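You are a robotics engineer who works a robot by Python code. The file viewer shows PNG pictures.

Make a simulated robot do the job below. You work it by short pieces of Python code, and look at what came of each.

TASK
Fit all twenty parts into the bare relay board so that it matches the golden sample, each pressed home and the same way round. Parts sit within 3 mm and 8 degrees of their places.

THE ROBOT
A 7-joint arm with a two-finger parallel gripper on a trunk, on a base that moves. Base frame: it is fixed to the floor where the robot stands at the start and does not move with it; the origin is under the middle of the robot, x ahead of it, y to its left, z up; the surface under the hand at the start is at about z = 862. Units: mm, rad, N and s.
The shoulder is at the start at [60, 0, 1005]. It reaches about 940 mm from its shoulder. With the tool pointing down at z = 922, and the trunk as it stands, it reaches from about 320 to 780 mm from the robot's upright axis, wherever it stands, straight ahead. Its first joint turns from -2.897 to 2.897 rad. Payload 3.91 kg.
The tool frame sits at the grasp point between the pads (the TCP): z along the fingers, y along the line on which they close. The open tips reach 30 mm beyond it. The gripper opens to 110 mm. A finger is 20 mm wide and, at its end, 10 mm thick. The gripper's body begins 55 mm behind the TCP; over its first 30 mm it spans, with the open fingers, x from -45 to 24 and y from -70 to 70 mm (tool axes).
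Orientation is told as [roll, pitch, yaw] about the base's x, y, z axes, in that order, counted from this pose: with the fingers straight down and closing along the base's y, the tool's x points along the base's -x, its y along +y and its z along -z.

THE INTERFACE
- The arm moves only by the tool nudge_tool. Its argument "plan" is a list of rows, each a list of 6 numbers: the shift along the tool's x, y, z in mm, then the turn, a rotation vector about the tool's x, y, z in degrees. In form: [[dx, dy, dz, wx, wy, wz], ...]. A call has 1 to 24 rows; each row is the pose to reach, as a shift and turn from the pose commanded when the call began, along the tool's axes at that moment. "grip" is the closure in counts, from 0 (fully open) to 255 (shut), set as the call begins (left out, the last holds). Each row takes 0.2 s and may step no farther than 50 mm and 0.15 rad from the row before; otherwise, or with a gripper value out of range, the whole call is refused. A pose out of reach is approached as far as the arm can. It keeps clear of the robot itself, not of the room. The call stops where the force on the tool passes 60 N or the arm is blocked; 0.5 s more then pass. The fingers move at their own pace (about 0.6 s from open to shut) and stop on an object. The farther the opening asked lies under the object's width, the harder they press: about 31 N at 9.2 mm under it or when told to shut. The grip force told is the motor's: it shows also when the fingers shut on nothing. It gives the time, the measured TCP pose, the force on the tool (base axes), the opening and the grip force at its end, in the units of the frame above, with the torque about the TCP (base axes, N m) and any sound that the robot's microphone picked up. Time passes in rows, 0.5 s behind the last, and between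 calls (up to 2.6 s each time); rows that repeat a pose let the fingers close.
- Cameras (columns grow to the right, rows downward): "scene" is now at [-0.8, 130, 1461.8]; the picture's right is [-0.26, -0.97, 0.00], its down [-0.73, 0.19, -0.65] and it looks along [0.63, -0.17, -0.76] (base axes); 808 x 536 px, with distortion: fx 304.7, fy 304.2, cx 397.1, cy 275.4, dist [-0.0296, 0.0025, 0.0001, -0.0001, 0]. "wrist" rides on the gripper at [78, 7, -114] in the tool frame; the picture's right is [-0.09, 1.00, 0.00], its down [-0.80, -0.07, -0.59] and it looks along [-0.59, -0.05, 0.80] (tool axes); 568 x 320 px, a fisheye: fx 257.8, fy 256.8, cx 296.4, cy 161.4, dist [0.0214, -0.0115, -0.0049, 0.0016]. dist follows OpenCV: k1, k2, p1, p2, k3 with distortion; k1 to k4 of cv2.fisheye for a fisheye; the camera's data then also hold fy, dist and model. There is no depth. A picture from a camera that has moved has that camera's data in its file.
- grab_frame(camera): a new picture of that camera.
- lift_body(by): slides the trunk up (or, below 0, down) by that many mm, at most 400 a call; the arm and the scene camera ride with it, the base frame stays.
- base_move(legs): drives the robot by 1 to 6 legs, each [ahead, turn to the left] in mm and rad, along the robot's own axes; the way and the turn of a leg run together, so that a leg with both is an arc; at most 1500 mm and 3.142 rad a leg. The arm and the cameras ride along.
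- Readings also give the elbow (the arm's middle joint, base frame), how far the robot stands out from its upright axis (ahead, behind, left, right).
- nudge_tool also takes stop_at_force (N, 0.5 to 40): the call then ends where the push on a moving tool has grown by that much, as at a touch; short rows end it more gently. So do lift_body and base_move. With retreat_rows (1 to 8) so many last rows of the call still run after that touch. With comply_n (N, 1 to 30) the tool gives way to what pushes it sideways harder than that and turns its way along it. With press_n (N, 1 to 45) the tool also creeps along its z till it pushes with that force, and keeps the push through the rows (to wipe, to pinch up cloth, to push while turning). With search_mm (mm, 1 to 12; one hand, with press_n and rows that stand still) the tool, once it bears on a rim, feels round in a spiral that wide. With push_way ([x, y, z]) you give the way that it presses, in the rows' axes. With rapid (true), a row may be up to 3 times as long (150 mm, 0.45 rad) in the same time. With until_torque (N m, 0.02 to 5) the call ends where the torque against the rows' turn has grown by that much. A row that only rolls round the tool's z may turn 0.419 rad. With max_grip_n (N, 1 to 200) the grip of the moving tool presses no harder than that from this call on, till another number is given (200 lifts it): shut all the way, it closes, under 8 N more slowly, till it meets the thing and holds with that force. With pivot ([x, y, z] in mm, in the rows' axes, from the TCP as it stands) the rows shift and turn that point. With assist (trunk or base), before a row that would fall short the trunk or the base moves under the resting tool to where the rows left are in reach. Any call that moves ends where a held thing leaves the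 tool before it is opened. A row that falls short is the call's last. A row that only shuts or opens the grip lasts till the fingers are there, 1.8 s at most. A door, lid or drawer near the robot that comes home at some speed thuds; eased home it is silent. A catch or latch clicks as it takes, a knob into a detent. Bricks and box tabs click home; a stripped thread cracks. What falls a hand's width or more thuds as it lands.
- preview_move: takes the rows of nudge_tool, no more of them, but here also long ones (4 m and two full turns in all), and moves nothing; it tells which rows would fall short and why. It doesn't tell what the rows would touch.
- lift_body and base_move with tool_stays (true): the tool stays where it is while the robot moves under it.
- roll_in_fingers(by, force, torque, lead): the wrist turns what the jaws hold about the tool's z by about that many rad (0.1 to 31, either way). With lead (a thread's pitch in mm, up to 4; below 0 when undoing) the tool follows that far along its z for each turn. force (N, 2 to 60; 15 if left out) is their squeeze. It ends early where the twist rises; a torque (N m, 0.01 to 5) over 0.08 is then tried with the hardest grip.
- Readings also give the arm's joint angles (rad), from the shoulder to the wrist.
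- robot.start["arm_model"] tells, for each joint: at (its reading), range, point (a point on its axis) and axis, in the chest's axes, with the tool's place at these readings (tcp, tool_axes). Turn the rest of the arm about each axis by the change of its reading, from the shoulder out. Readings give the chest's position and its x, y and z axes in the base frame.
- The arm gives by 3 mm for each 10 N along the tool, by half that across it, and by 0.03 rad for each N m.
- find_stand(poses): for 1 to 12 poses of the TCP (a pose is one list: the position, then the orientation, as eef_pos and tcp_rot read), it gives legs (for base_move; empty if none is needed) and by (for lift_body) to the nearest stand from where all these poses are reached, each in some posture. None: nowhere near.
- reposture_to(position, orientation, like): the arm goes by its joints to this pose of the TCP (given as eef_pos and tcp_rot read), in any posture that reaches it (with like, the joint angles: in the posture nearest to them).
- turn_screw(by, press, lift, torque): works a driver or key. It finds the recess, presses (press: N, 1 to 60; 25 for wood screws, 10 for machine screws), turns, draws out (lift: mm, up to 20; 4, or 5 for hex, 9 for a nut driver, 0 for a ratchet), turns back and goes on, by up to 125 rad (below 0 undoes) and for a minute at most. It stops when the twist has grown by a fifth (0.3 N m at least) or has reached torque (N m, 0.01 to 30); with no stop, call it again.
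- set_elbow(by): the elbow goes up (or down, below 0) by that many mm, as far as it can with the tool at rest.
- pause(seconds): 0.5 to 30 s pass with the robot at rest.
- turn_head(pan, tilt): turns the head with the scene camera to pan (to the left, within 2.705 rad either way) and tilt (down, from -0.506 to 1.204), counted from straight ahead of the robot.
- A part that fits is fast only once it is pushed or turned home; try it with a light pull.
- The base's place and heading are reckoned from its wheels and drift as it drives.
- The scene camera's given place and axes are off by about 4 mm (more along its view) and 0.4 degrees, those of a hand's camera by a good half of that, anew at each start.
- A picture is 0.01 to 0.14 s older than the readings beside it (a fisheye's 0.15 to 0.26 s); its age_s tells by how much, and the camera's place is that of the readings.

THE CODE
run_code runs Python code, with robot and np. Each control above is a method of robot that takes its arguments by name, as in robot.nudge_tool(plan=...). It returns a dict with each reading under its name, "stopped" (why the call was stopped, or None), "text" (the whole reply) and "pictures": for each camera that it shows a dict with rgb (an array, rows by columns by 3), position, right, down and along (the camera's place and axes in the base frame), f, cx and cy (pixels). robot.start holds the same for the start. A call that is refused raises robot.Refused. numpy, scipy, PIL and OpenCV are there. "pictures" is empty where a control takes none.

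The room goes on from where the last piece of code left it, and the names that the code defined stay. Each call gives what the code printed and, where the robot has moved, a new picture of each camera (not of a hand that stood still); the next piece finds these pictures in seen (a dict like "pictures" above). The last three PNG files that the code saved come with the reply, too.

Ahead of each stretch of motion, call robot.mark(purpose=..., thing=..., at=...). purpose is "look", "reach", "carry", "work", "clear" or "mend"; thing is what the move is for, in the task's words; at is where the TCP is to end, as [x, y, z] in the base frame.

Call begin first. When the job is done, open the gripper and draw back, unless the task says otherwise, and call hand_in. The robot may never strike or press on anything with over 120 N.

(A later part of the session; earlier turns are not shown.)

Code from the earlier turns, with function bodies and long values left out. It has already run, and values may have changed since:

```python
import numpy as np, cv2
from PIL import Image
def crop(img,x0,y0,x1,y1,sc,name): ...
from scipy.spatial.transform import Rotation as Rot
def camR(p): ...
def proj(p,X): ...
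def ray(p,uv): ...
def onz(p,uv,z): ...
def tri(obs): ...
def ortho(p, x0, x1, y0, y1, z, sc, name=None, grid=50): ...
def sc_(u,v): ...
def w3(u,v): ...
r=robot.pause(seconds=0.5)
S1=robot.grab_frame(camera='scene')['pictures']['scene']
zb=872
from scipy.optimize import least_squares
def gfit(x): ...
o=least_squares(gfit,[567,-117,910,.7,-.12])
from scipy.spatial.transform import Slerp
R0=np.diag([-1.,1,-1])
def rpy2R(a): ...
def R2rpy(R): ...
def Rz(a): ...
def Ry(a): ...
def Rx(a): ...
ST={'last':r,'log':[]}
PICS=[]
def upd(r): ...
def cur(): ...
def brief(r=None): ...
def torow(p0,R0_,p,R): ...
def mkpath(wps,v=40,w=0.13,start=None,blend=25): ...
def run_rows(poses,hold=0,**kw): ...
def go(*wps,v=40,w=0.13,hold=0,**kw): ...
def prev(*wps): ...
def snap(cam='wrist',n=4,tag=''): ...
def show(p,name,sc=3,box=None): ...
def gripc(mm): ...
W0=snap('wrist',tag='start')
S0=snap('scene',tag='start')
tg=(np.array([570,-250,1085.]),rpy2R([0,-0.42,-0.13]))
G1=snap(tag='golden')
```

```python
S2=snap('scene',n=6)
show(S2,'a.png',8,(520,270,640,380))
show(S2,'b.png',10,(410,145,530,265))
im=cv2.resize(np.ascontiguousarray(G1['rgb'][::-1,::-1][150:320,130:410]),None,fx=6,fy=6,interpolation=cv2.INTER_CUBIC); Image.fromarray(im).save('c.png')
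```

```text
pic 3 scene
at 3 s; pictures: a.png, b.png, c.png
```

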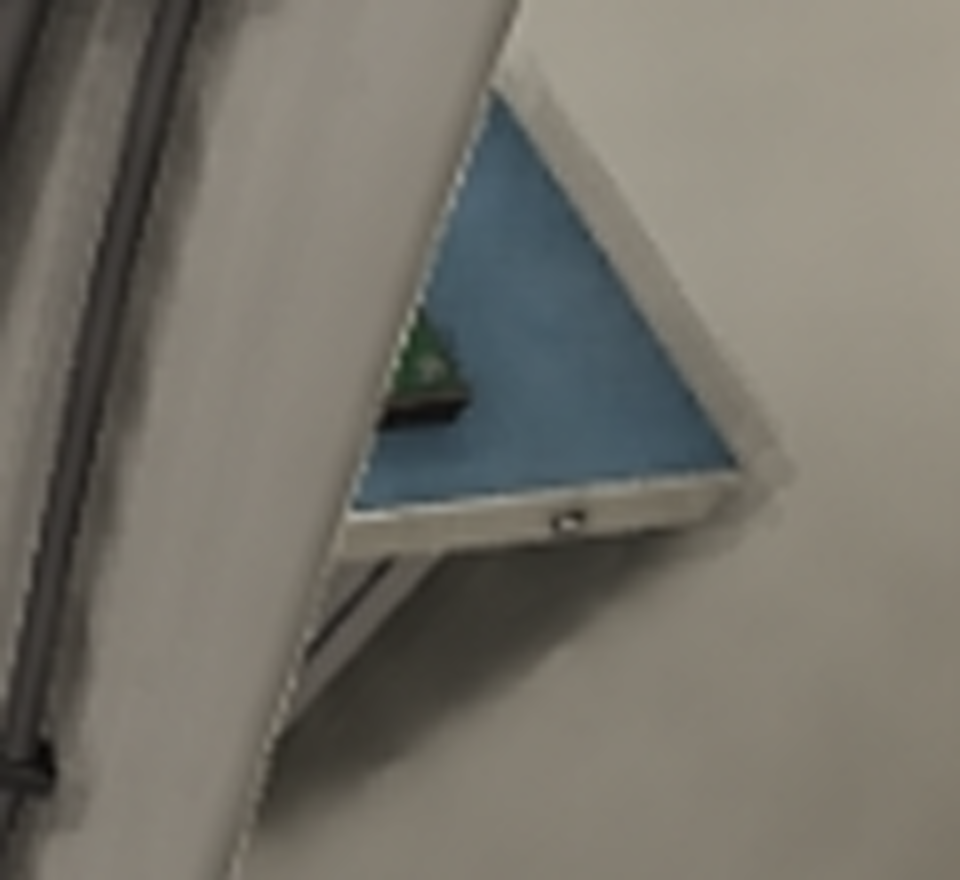

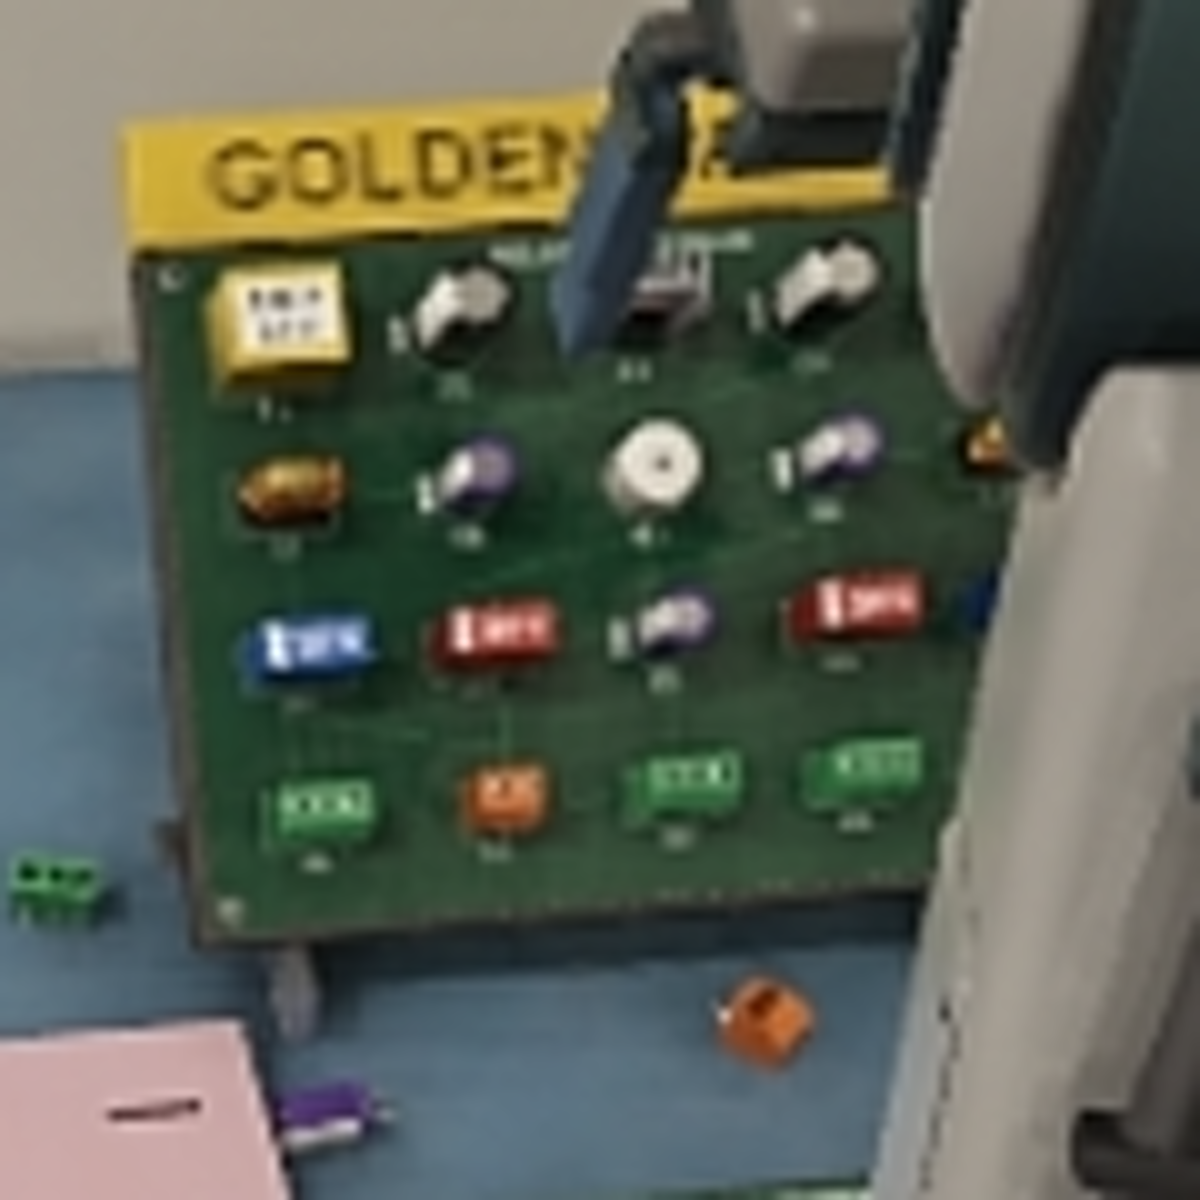

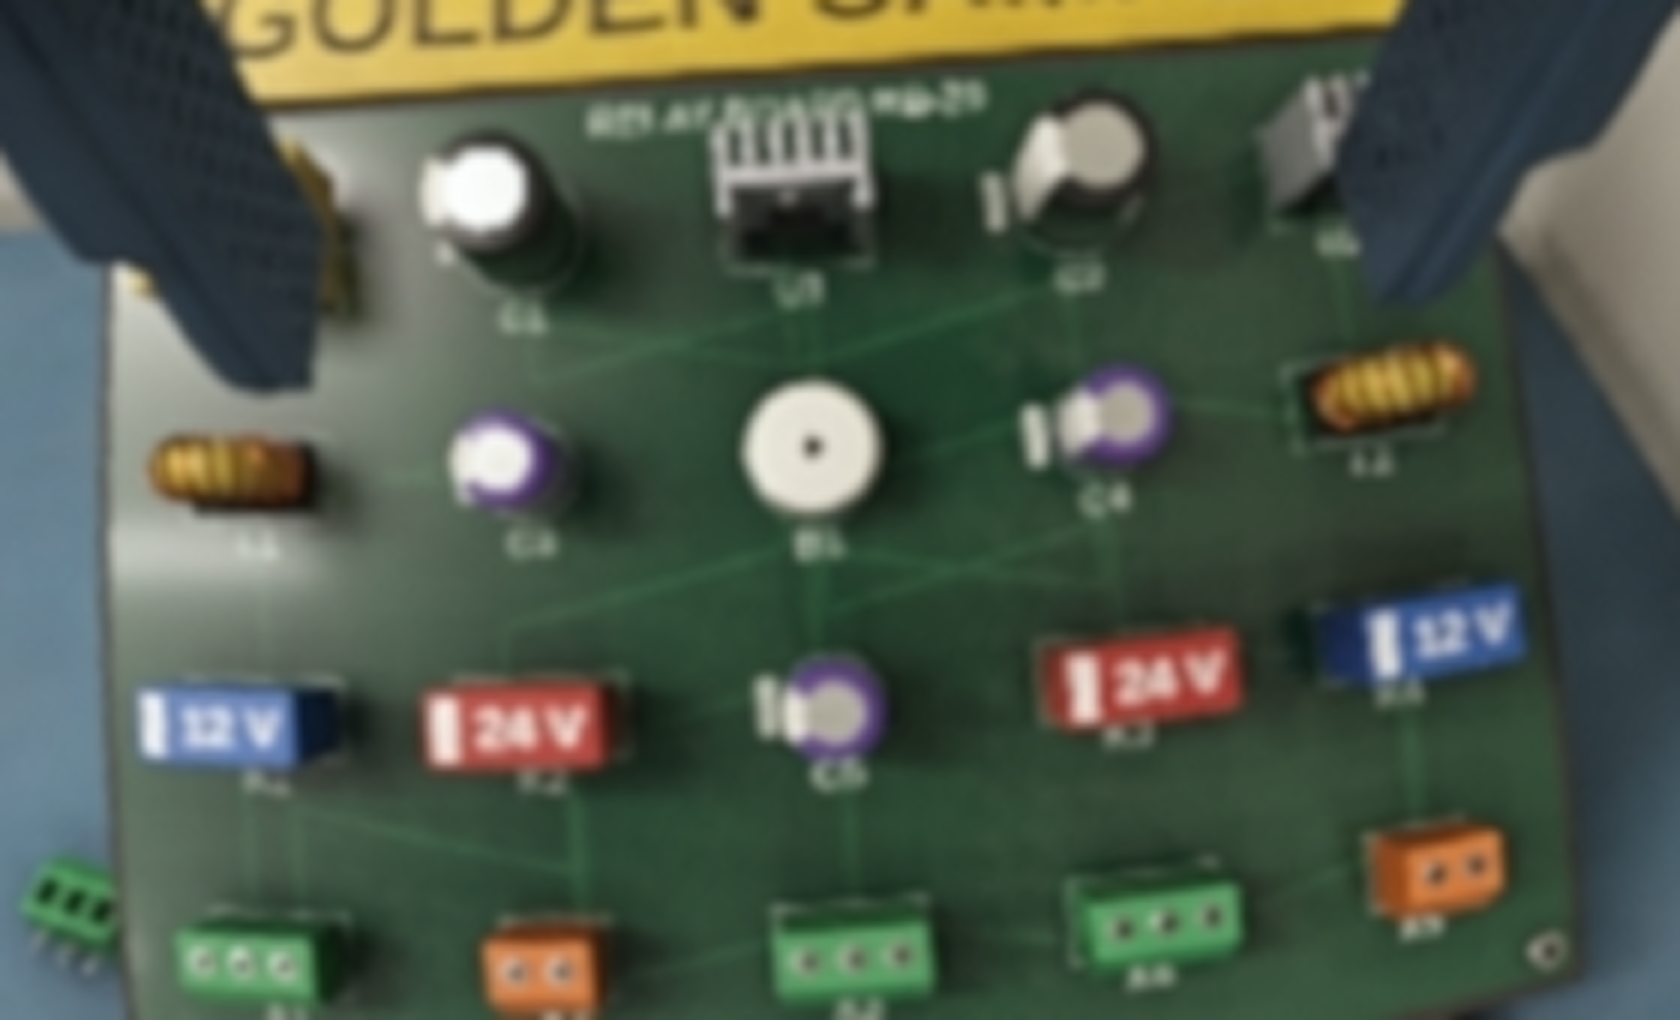

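```python
def bright(p,name,sc,box,g=0.6):
    a=p['rgb'][box[1]:box[3],box[0]:box[2]]/255.
    a=(a**g*255).astype(np.uint8)
    Image.fromarray(cv2.resize(a,None,fx=sc,fy=sc,interpolation=cv2.INTER_CUBIC)).save(name)
bright(S2,'a.png',3.4,(150,330,620,536))
bright(S2,'b.png',5,(100,160,430,300),.8)
bright(G1,'c.png',6,(390,0,568,170),.8)
```

```text
at 3 s; pictures: a.png, b.png, c.png
```

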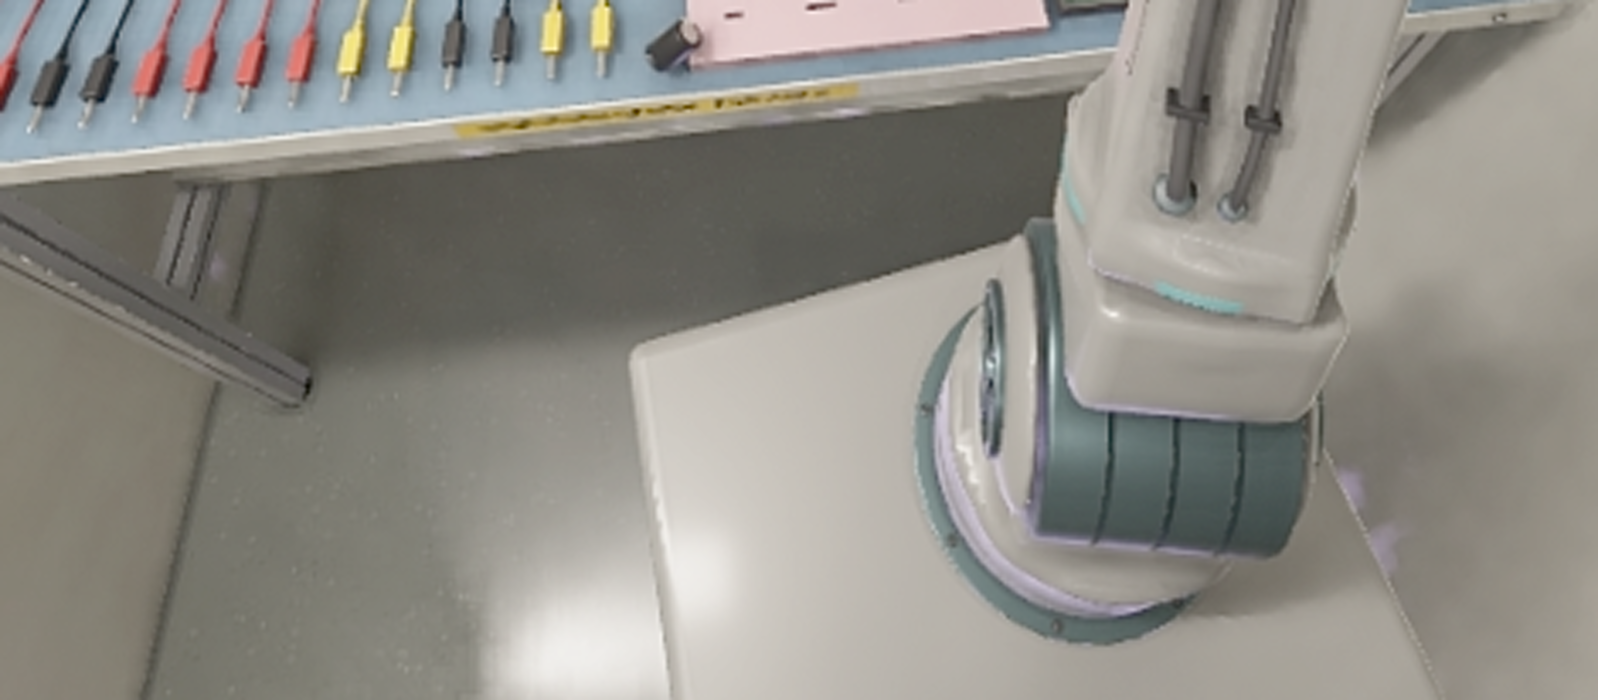

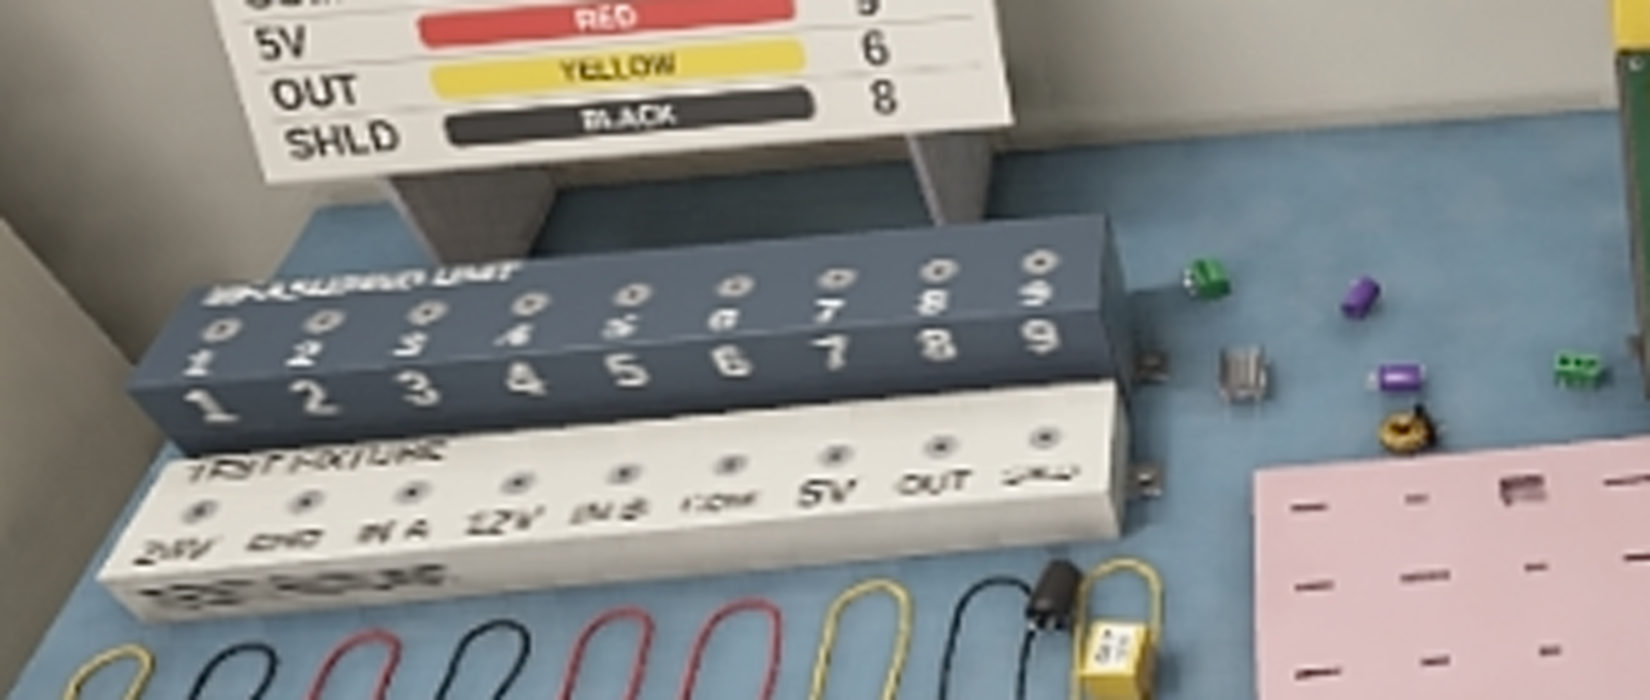

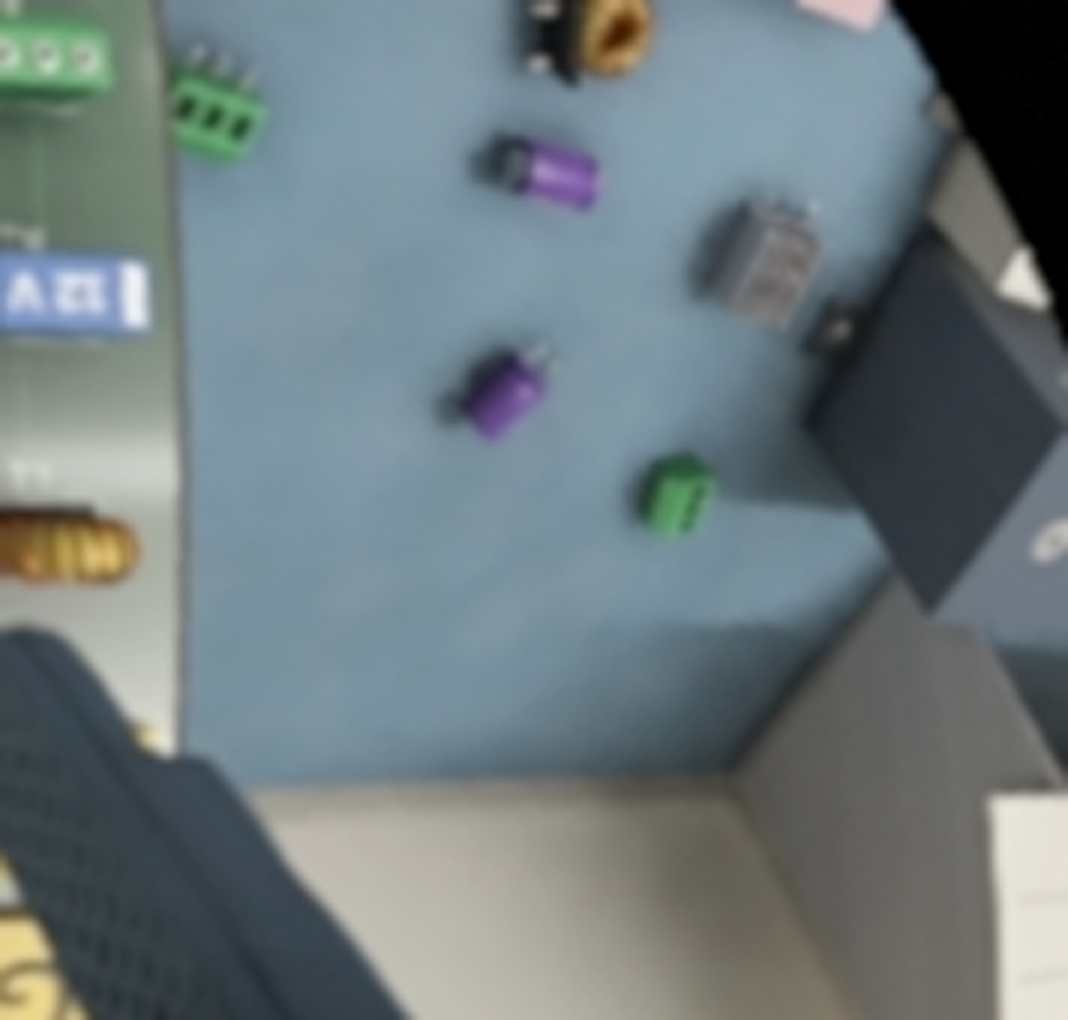

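```python
robot.mark(purpose='look',thing='missing parts',at=list(cur()[0]))
upd(robot.turn_head(pan=1.9,tilt=1.1)); A=snap('scene'); bright(A,'a.png',2,(0,0,808,536),.8)
upd(robot.turn_head(pan=-2.0,tilt=1.1)); B=snap('scene'); bright(B,'b.png',2,(0,0,808,536),.8)
```

```text
pic 4 scene 
pic 5 scene
at 9 s; pictures: scene, wrist, a.png, b.png
```

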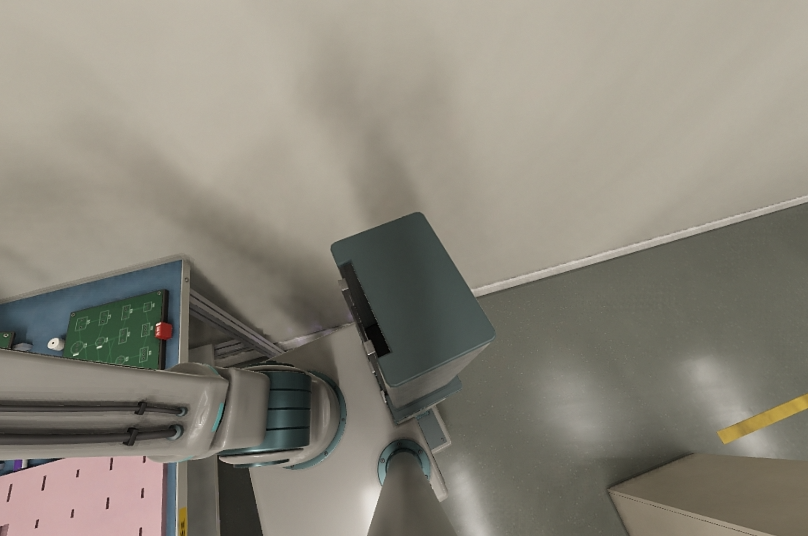

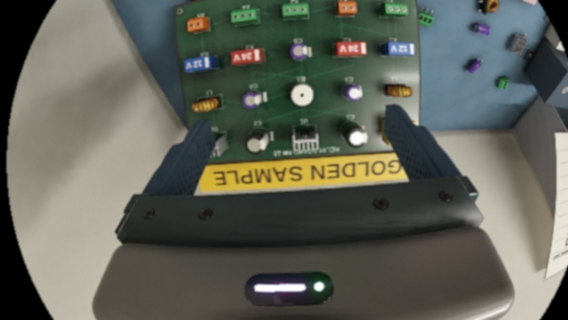

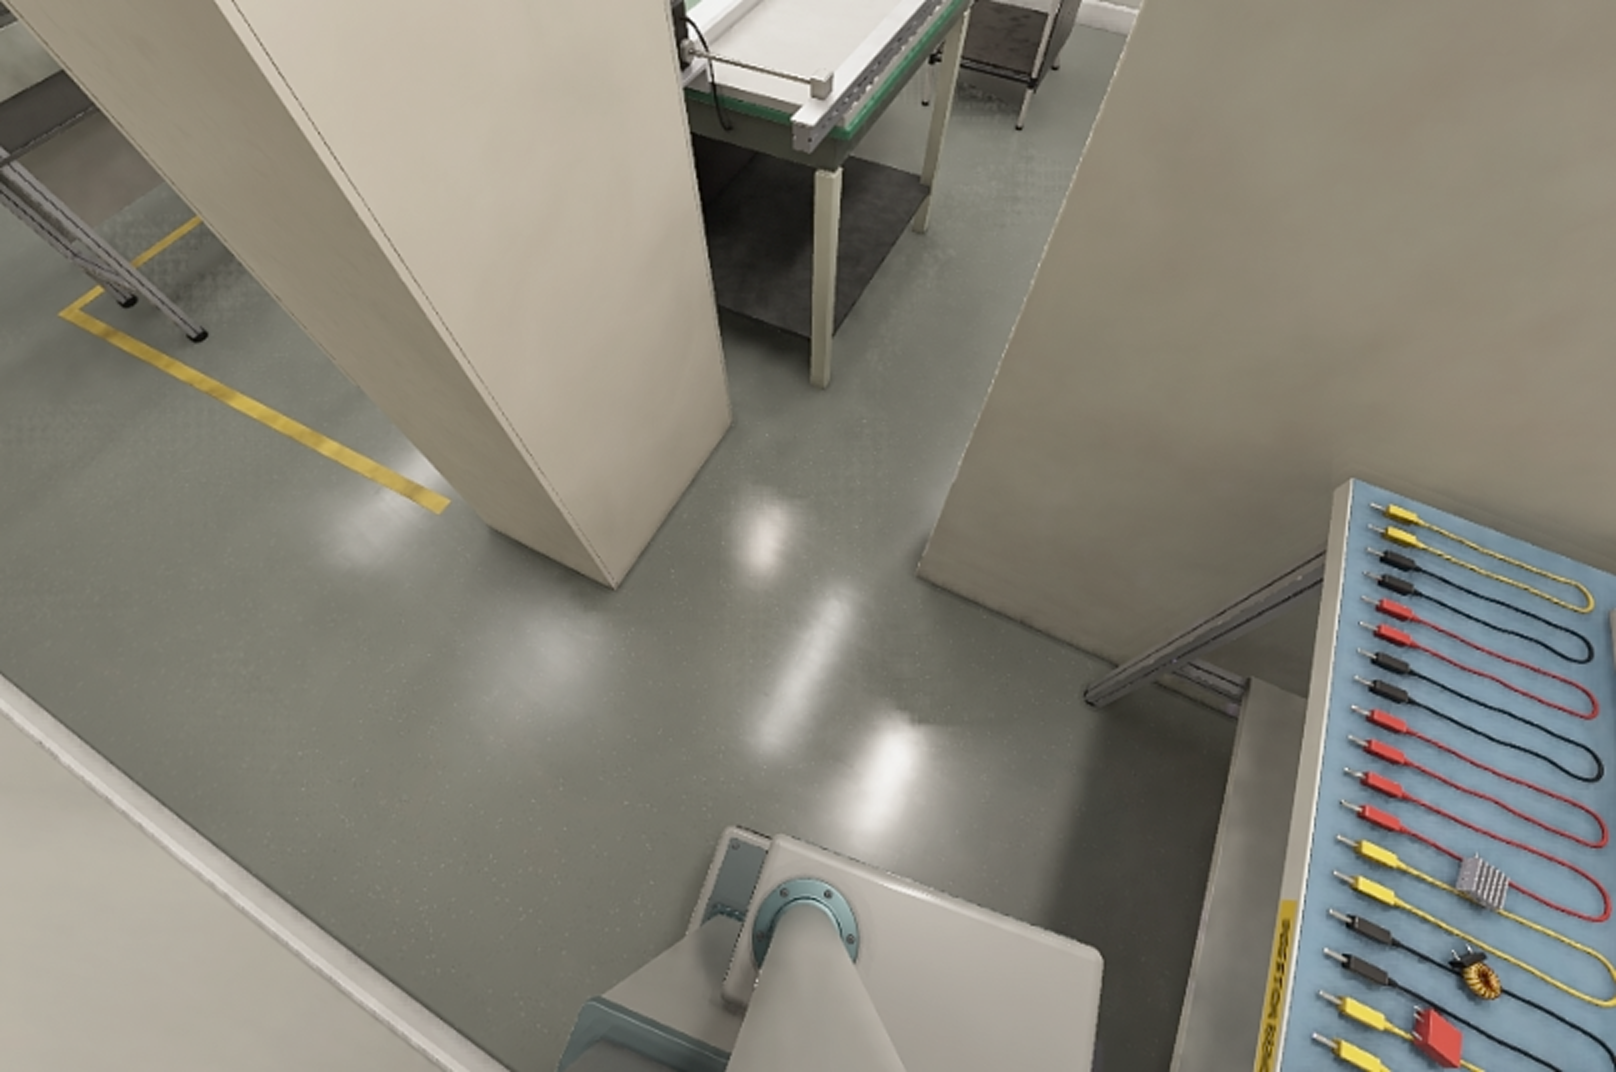

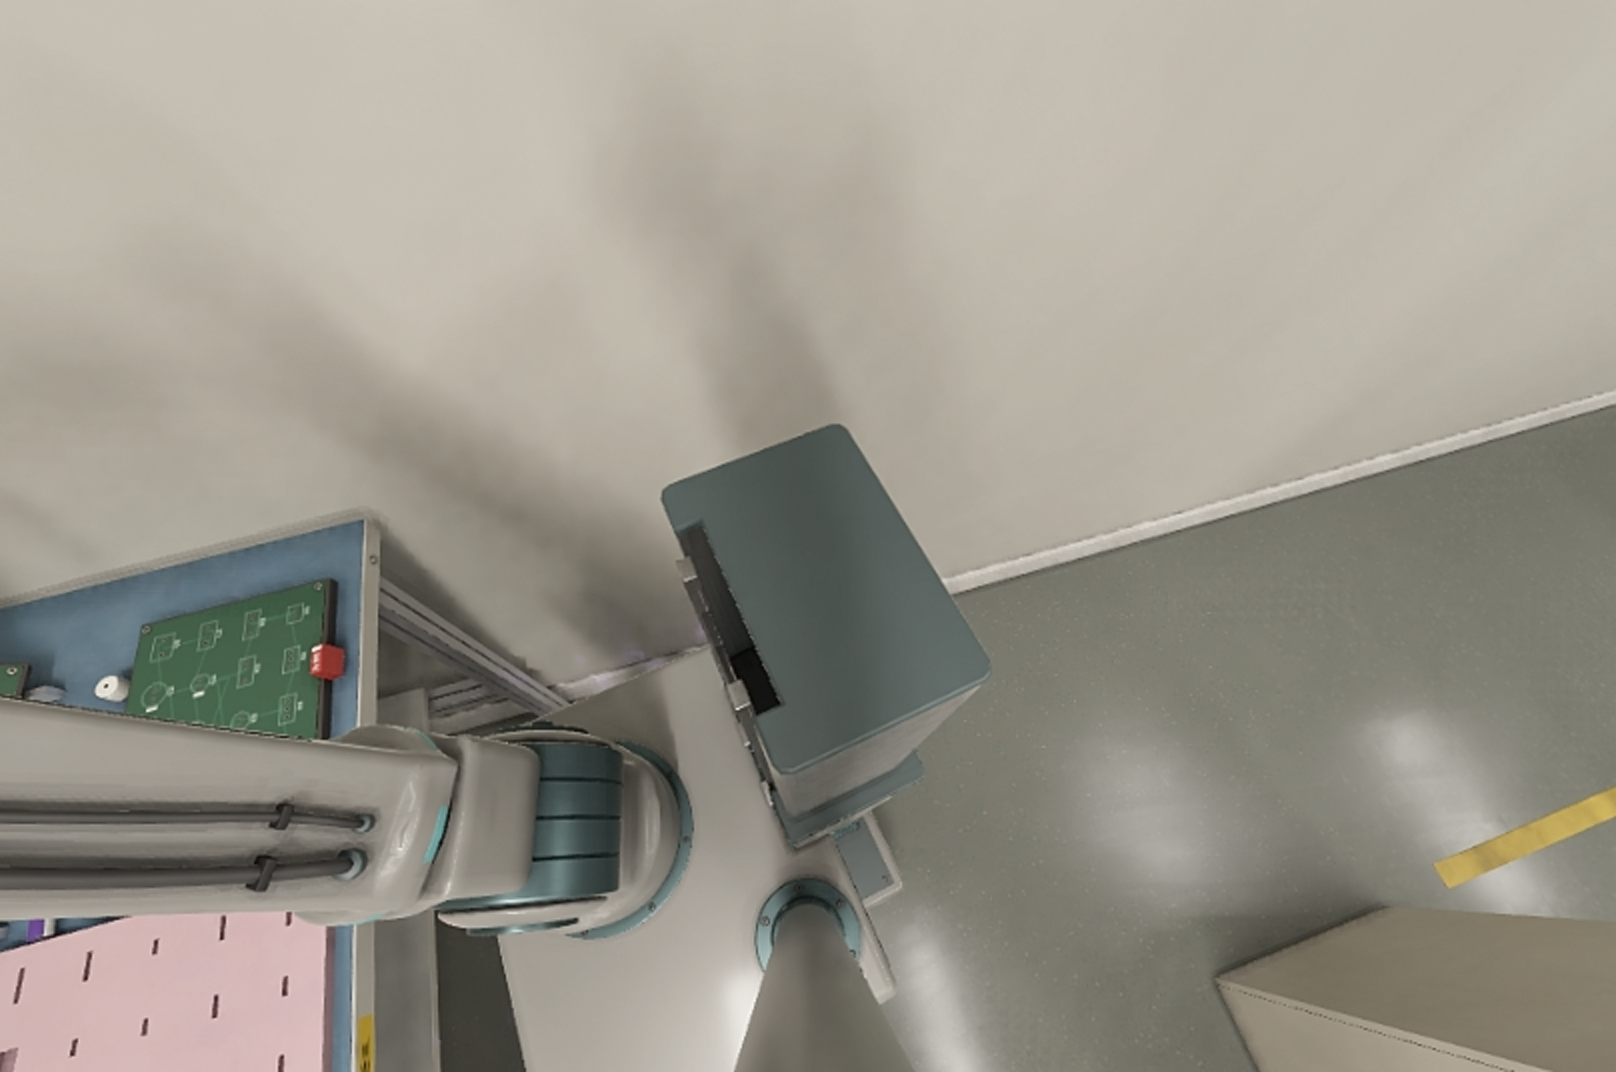

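```python
tg=(np.array([387,-250,1047.]),rpy2R([0,0.33,-0.13]))
prev(tg)
robot.mark(purpose='look',thing='bare relay board',at=list(tg[0]))
upd(robot.turn_head(pan=-0.2,tilt=0.9))
go(tg)
B1=snap(tag='board'); show(B1,'a.png')
```

```text
every row is in reach
t 12.6 pos [388.7, -248.1, 1049.4] rot [-0.001, 0.332, -0.129] F [1.0, -0.3, 0.4] T [0.0, 0.01, 0.0] gap 110.0 gf 0.1 stop None
   q [0.319, 0.284, -0.312, 1.747, -0.072, 1.415, -0.482] elbow [189.7, -54.8, 1358.5]
   >> joints allow a turn about the tool's z of: [4.538, -2.618]
pic 6 wrist board
at 13 s; pictures: scene, wrist, a.png
```

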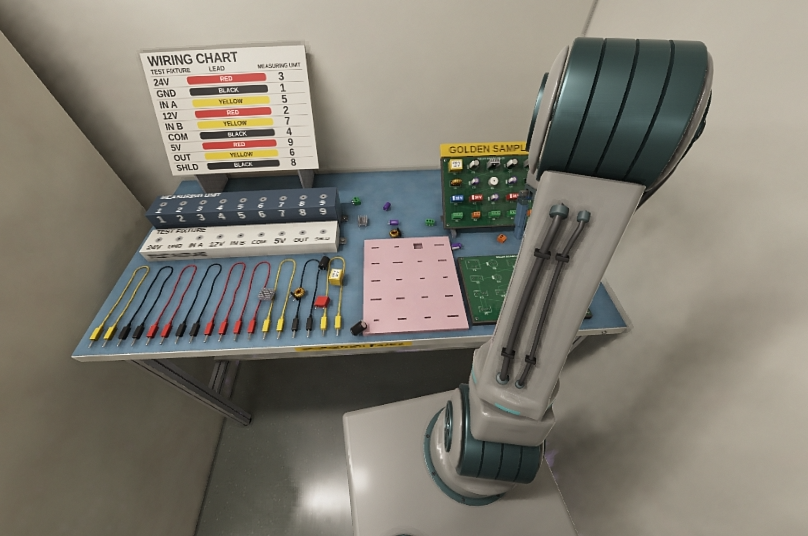

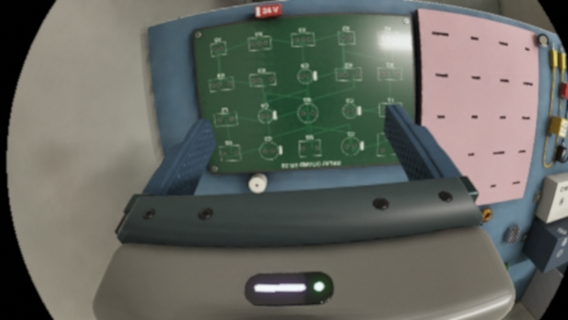

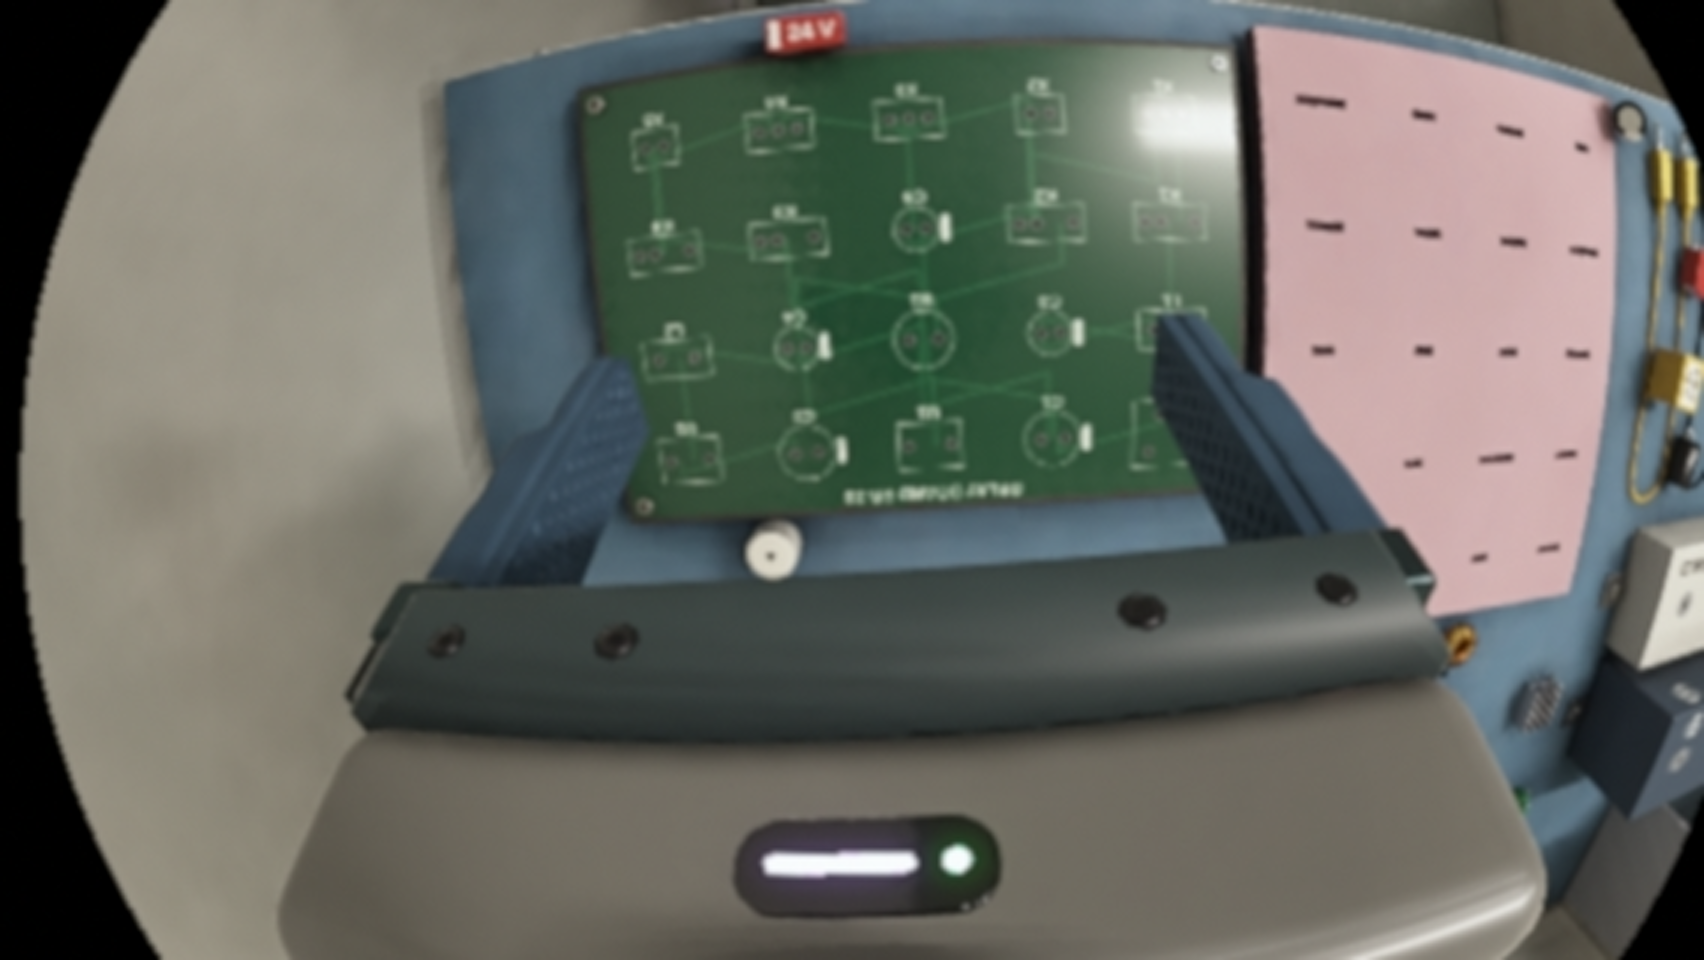

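```python
for nm,a,b in [('FR',w3(453,297),w3(644,506)),('B1',w3(651,178),w3(923,339)),('C5',w3(647,92),w3(916,228)),('C1',w3(750,260),w3(1053,439)),('slot',w3(1013,102),w3(1325,227)),('slot',w3(1343,56),w3(1582,147)),('slot',w3(1274,333),w3(1566,455)),('buz',w3(541,336),w3(771,556))]:
    print(nm,*tri([(W0,np.array(a)),(B1,np.array(b))]))
def orthoR(p,c,yaw,hx,hy,z,sc,name=None):
    xs=hx-(np.arange(int(2*hx*sc))+.5)/sc; ys=hy-(np.arange(int(2*hy*sc))+.5)/sc
    X,Y=np.meshgrid(xs,ys,indexing='ij')
    P=np.stack([X,Y,0*X],-1)@Rz(yaw).T+np.array([c[0],c[1],z])
    uv=proj(p,P).astype(np.float32)
    im=cv2.remap(p['rgb'],uv[...,0],uv[...,1],cv2.INTER_CUBIC)
    if name: Image.fromarray(im).save(name)
    return im
orthoR(B1,(370,-238),-0.138,110,150,872,5,'a.png');orthoR(W0,(370,-238),-0.138,110,150,872,5,'b.png');
```

```text
FR [ 434.44526642 -372.52568451  877.04660028] [array([-0.5, -0.9]), array([0.7, 1.2])]
B1 [ 390.56279866 -239.60953891  873.29315425] [array([-0.5, -0.9]), array([0.7, 1.2])]
C5 [ 346.50736876 -232.90589395  874.60815464] [array([-0.7, -0.9]), array([0.9, 1.2])]
C1 [ 440.9980547  -195.65103881  875.90676418] [array([-0.3, -0.7]), array([0.4, 0.9])]
slot [371.9377453  -59.56644877 873.694458  ] [array([-0.3, -0.6]), array([0.4, 0.6])]
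slot [341.54936406 110.36465284 881.48140322] [array([-0.2, -0.3]), array([0.3, 0.2])]
slot [502.44821815  90.44614044 876.35315306] [array([-0.2,  0. ]), array([ 0.1, -0.1])]
buz [ 467.3176369  -322.83952807  877.9729338 ] [array([-0.2, -0.7]), array([0.4, 1. ])]
at 13 s; pictures: a.png, b.png
```

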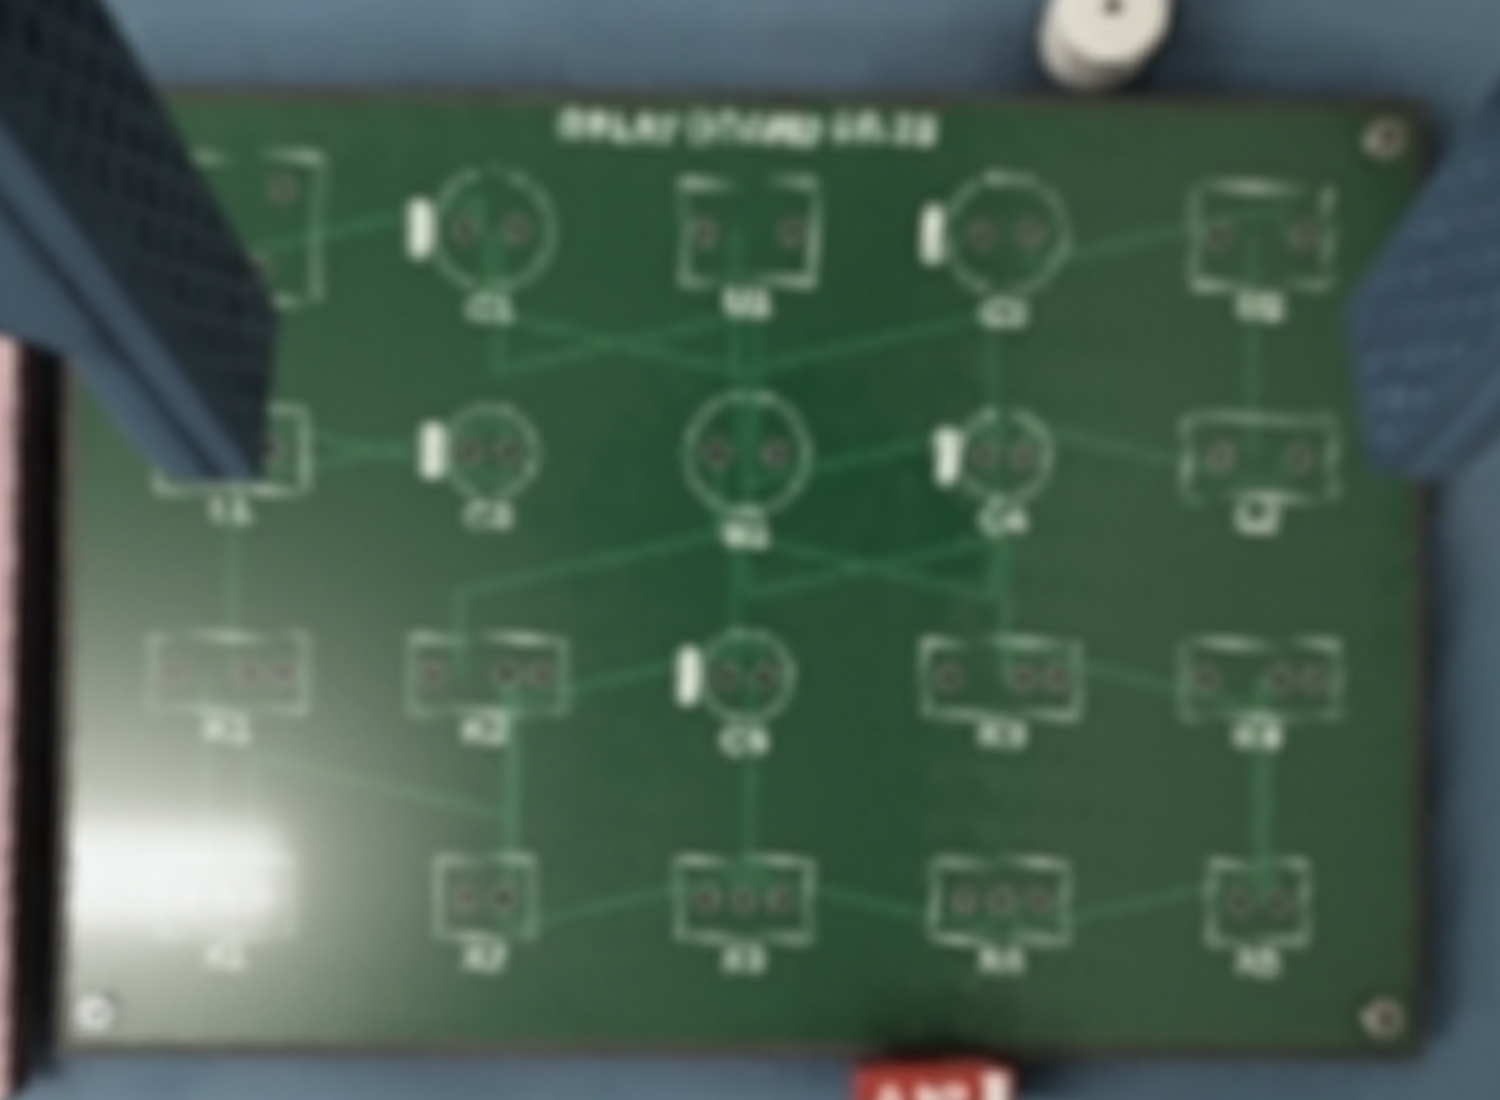

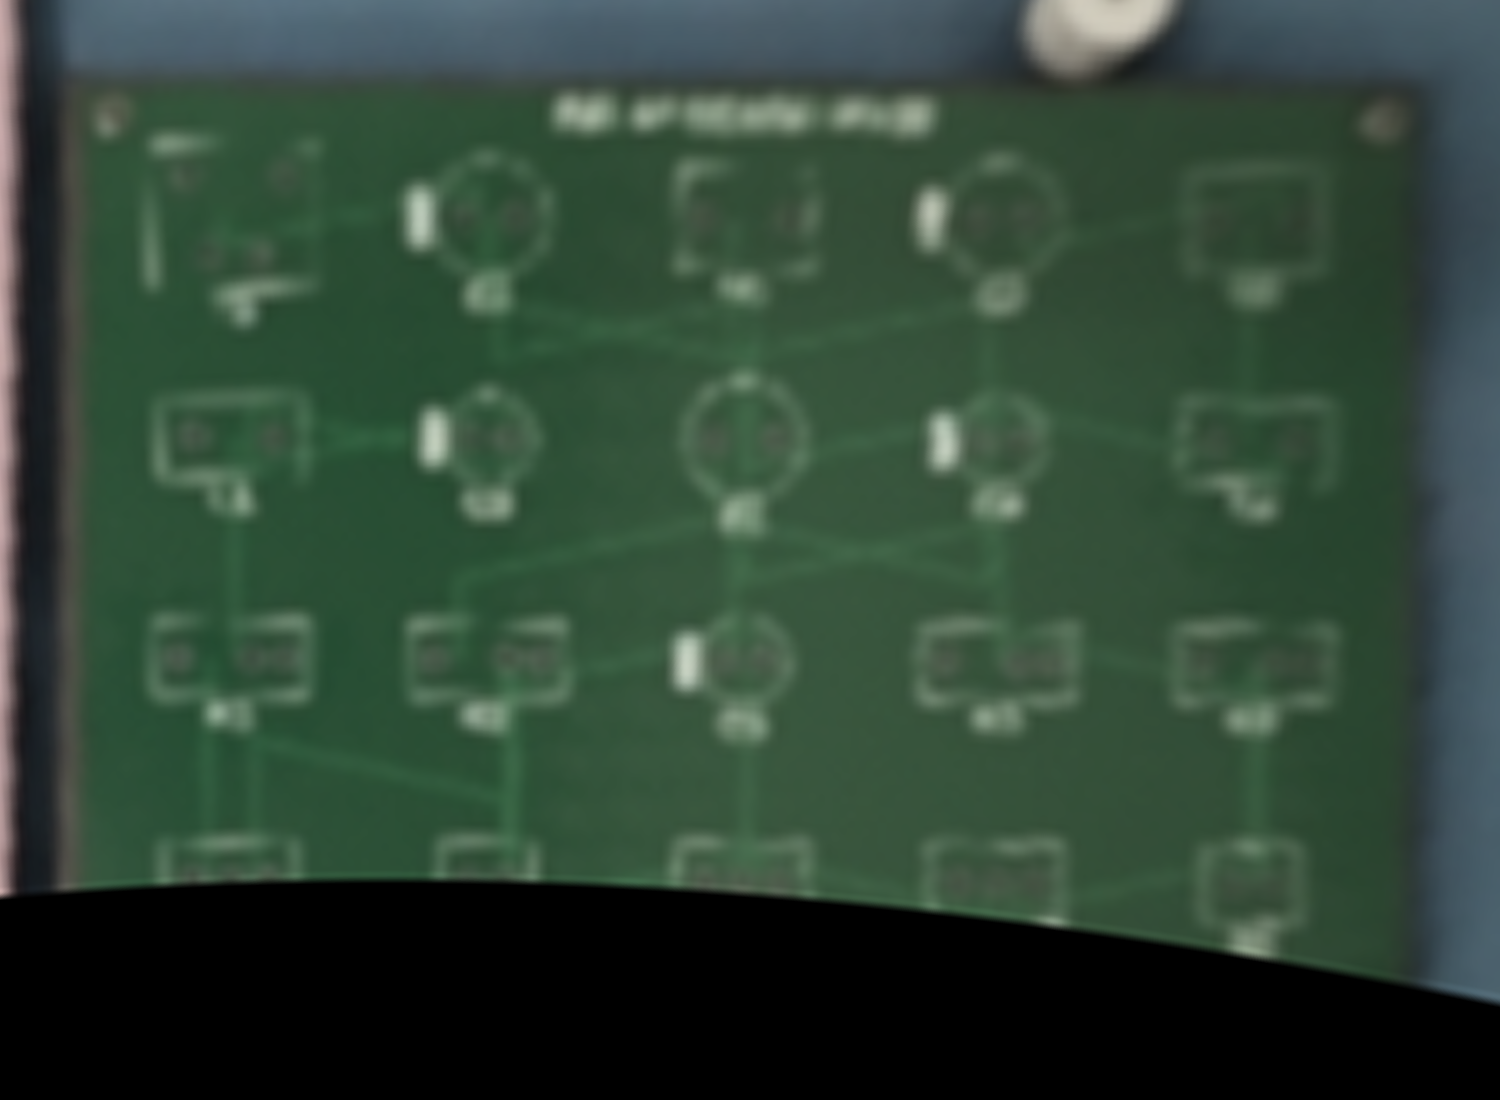

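```python
PSI=-0.138
RT=Rz(PSI)
def T2B(a,b,z): return RT@np.array([a,b,z],float)
def B2T(p): return RT.T@np.asarray(p,float)
tg=(np.array([655,10,990.]),rpy2R([0,0.0,PSI]))
prev(tg)
robot.mark(purpose='look',thing='parts at the back of the bench',at=list(tg[0]))
go((np.array([520,-90,1030.]),rpy2R([0,0.16,PSI])),tg,hold=1)
F1=snap(tag='far'); show(F1,'a.png'); S3=snap('scene')
```

```text
every row is in reach
t 15.3 pos [652.8, 8.8, 988.3] rot [0.001, 0.001, -0.139] F [-0.5, 0.5, -0.4] T [-0.01, 0.0, 0.0] gap 110.0 gf 0.1 stop None
   q [-0.084, 0.635, -0.112, 1.323, 0.073, 1.19, 0.108] elbow [314.0, 15.2, 1288.0]
   >> joints allow a turn about the tool's z of: [3.316, -3.665]
pic 7 wrist far
pic 8 scene
at 15 s; pictures: scene, wrist, a.png
```

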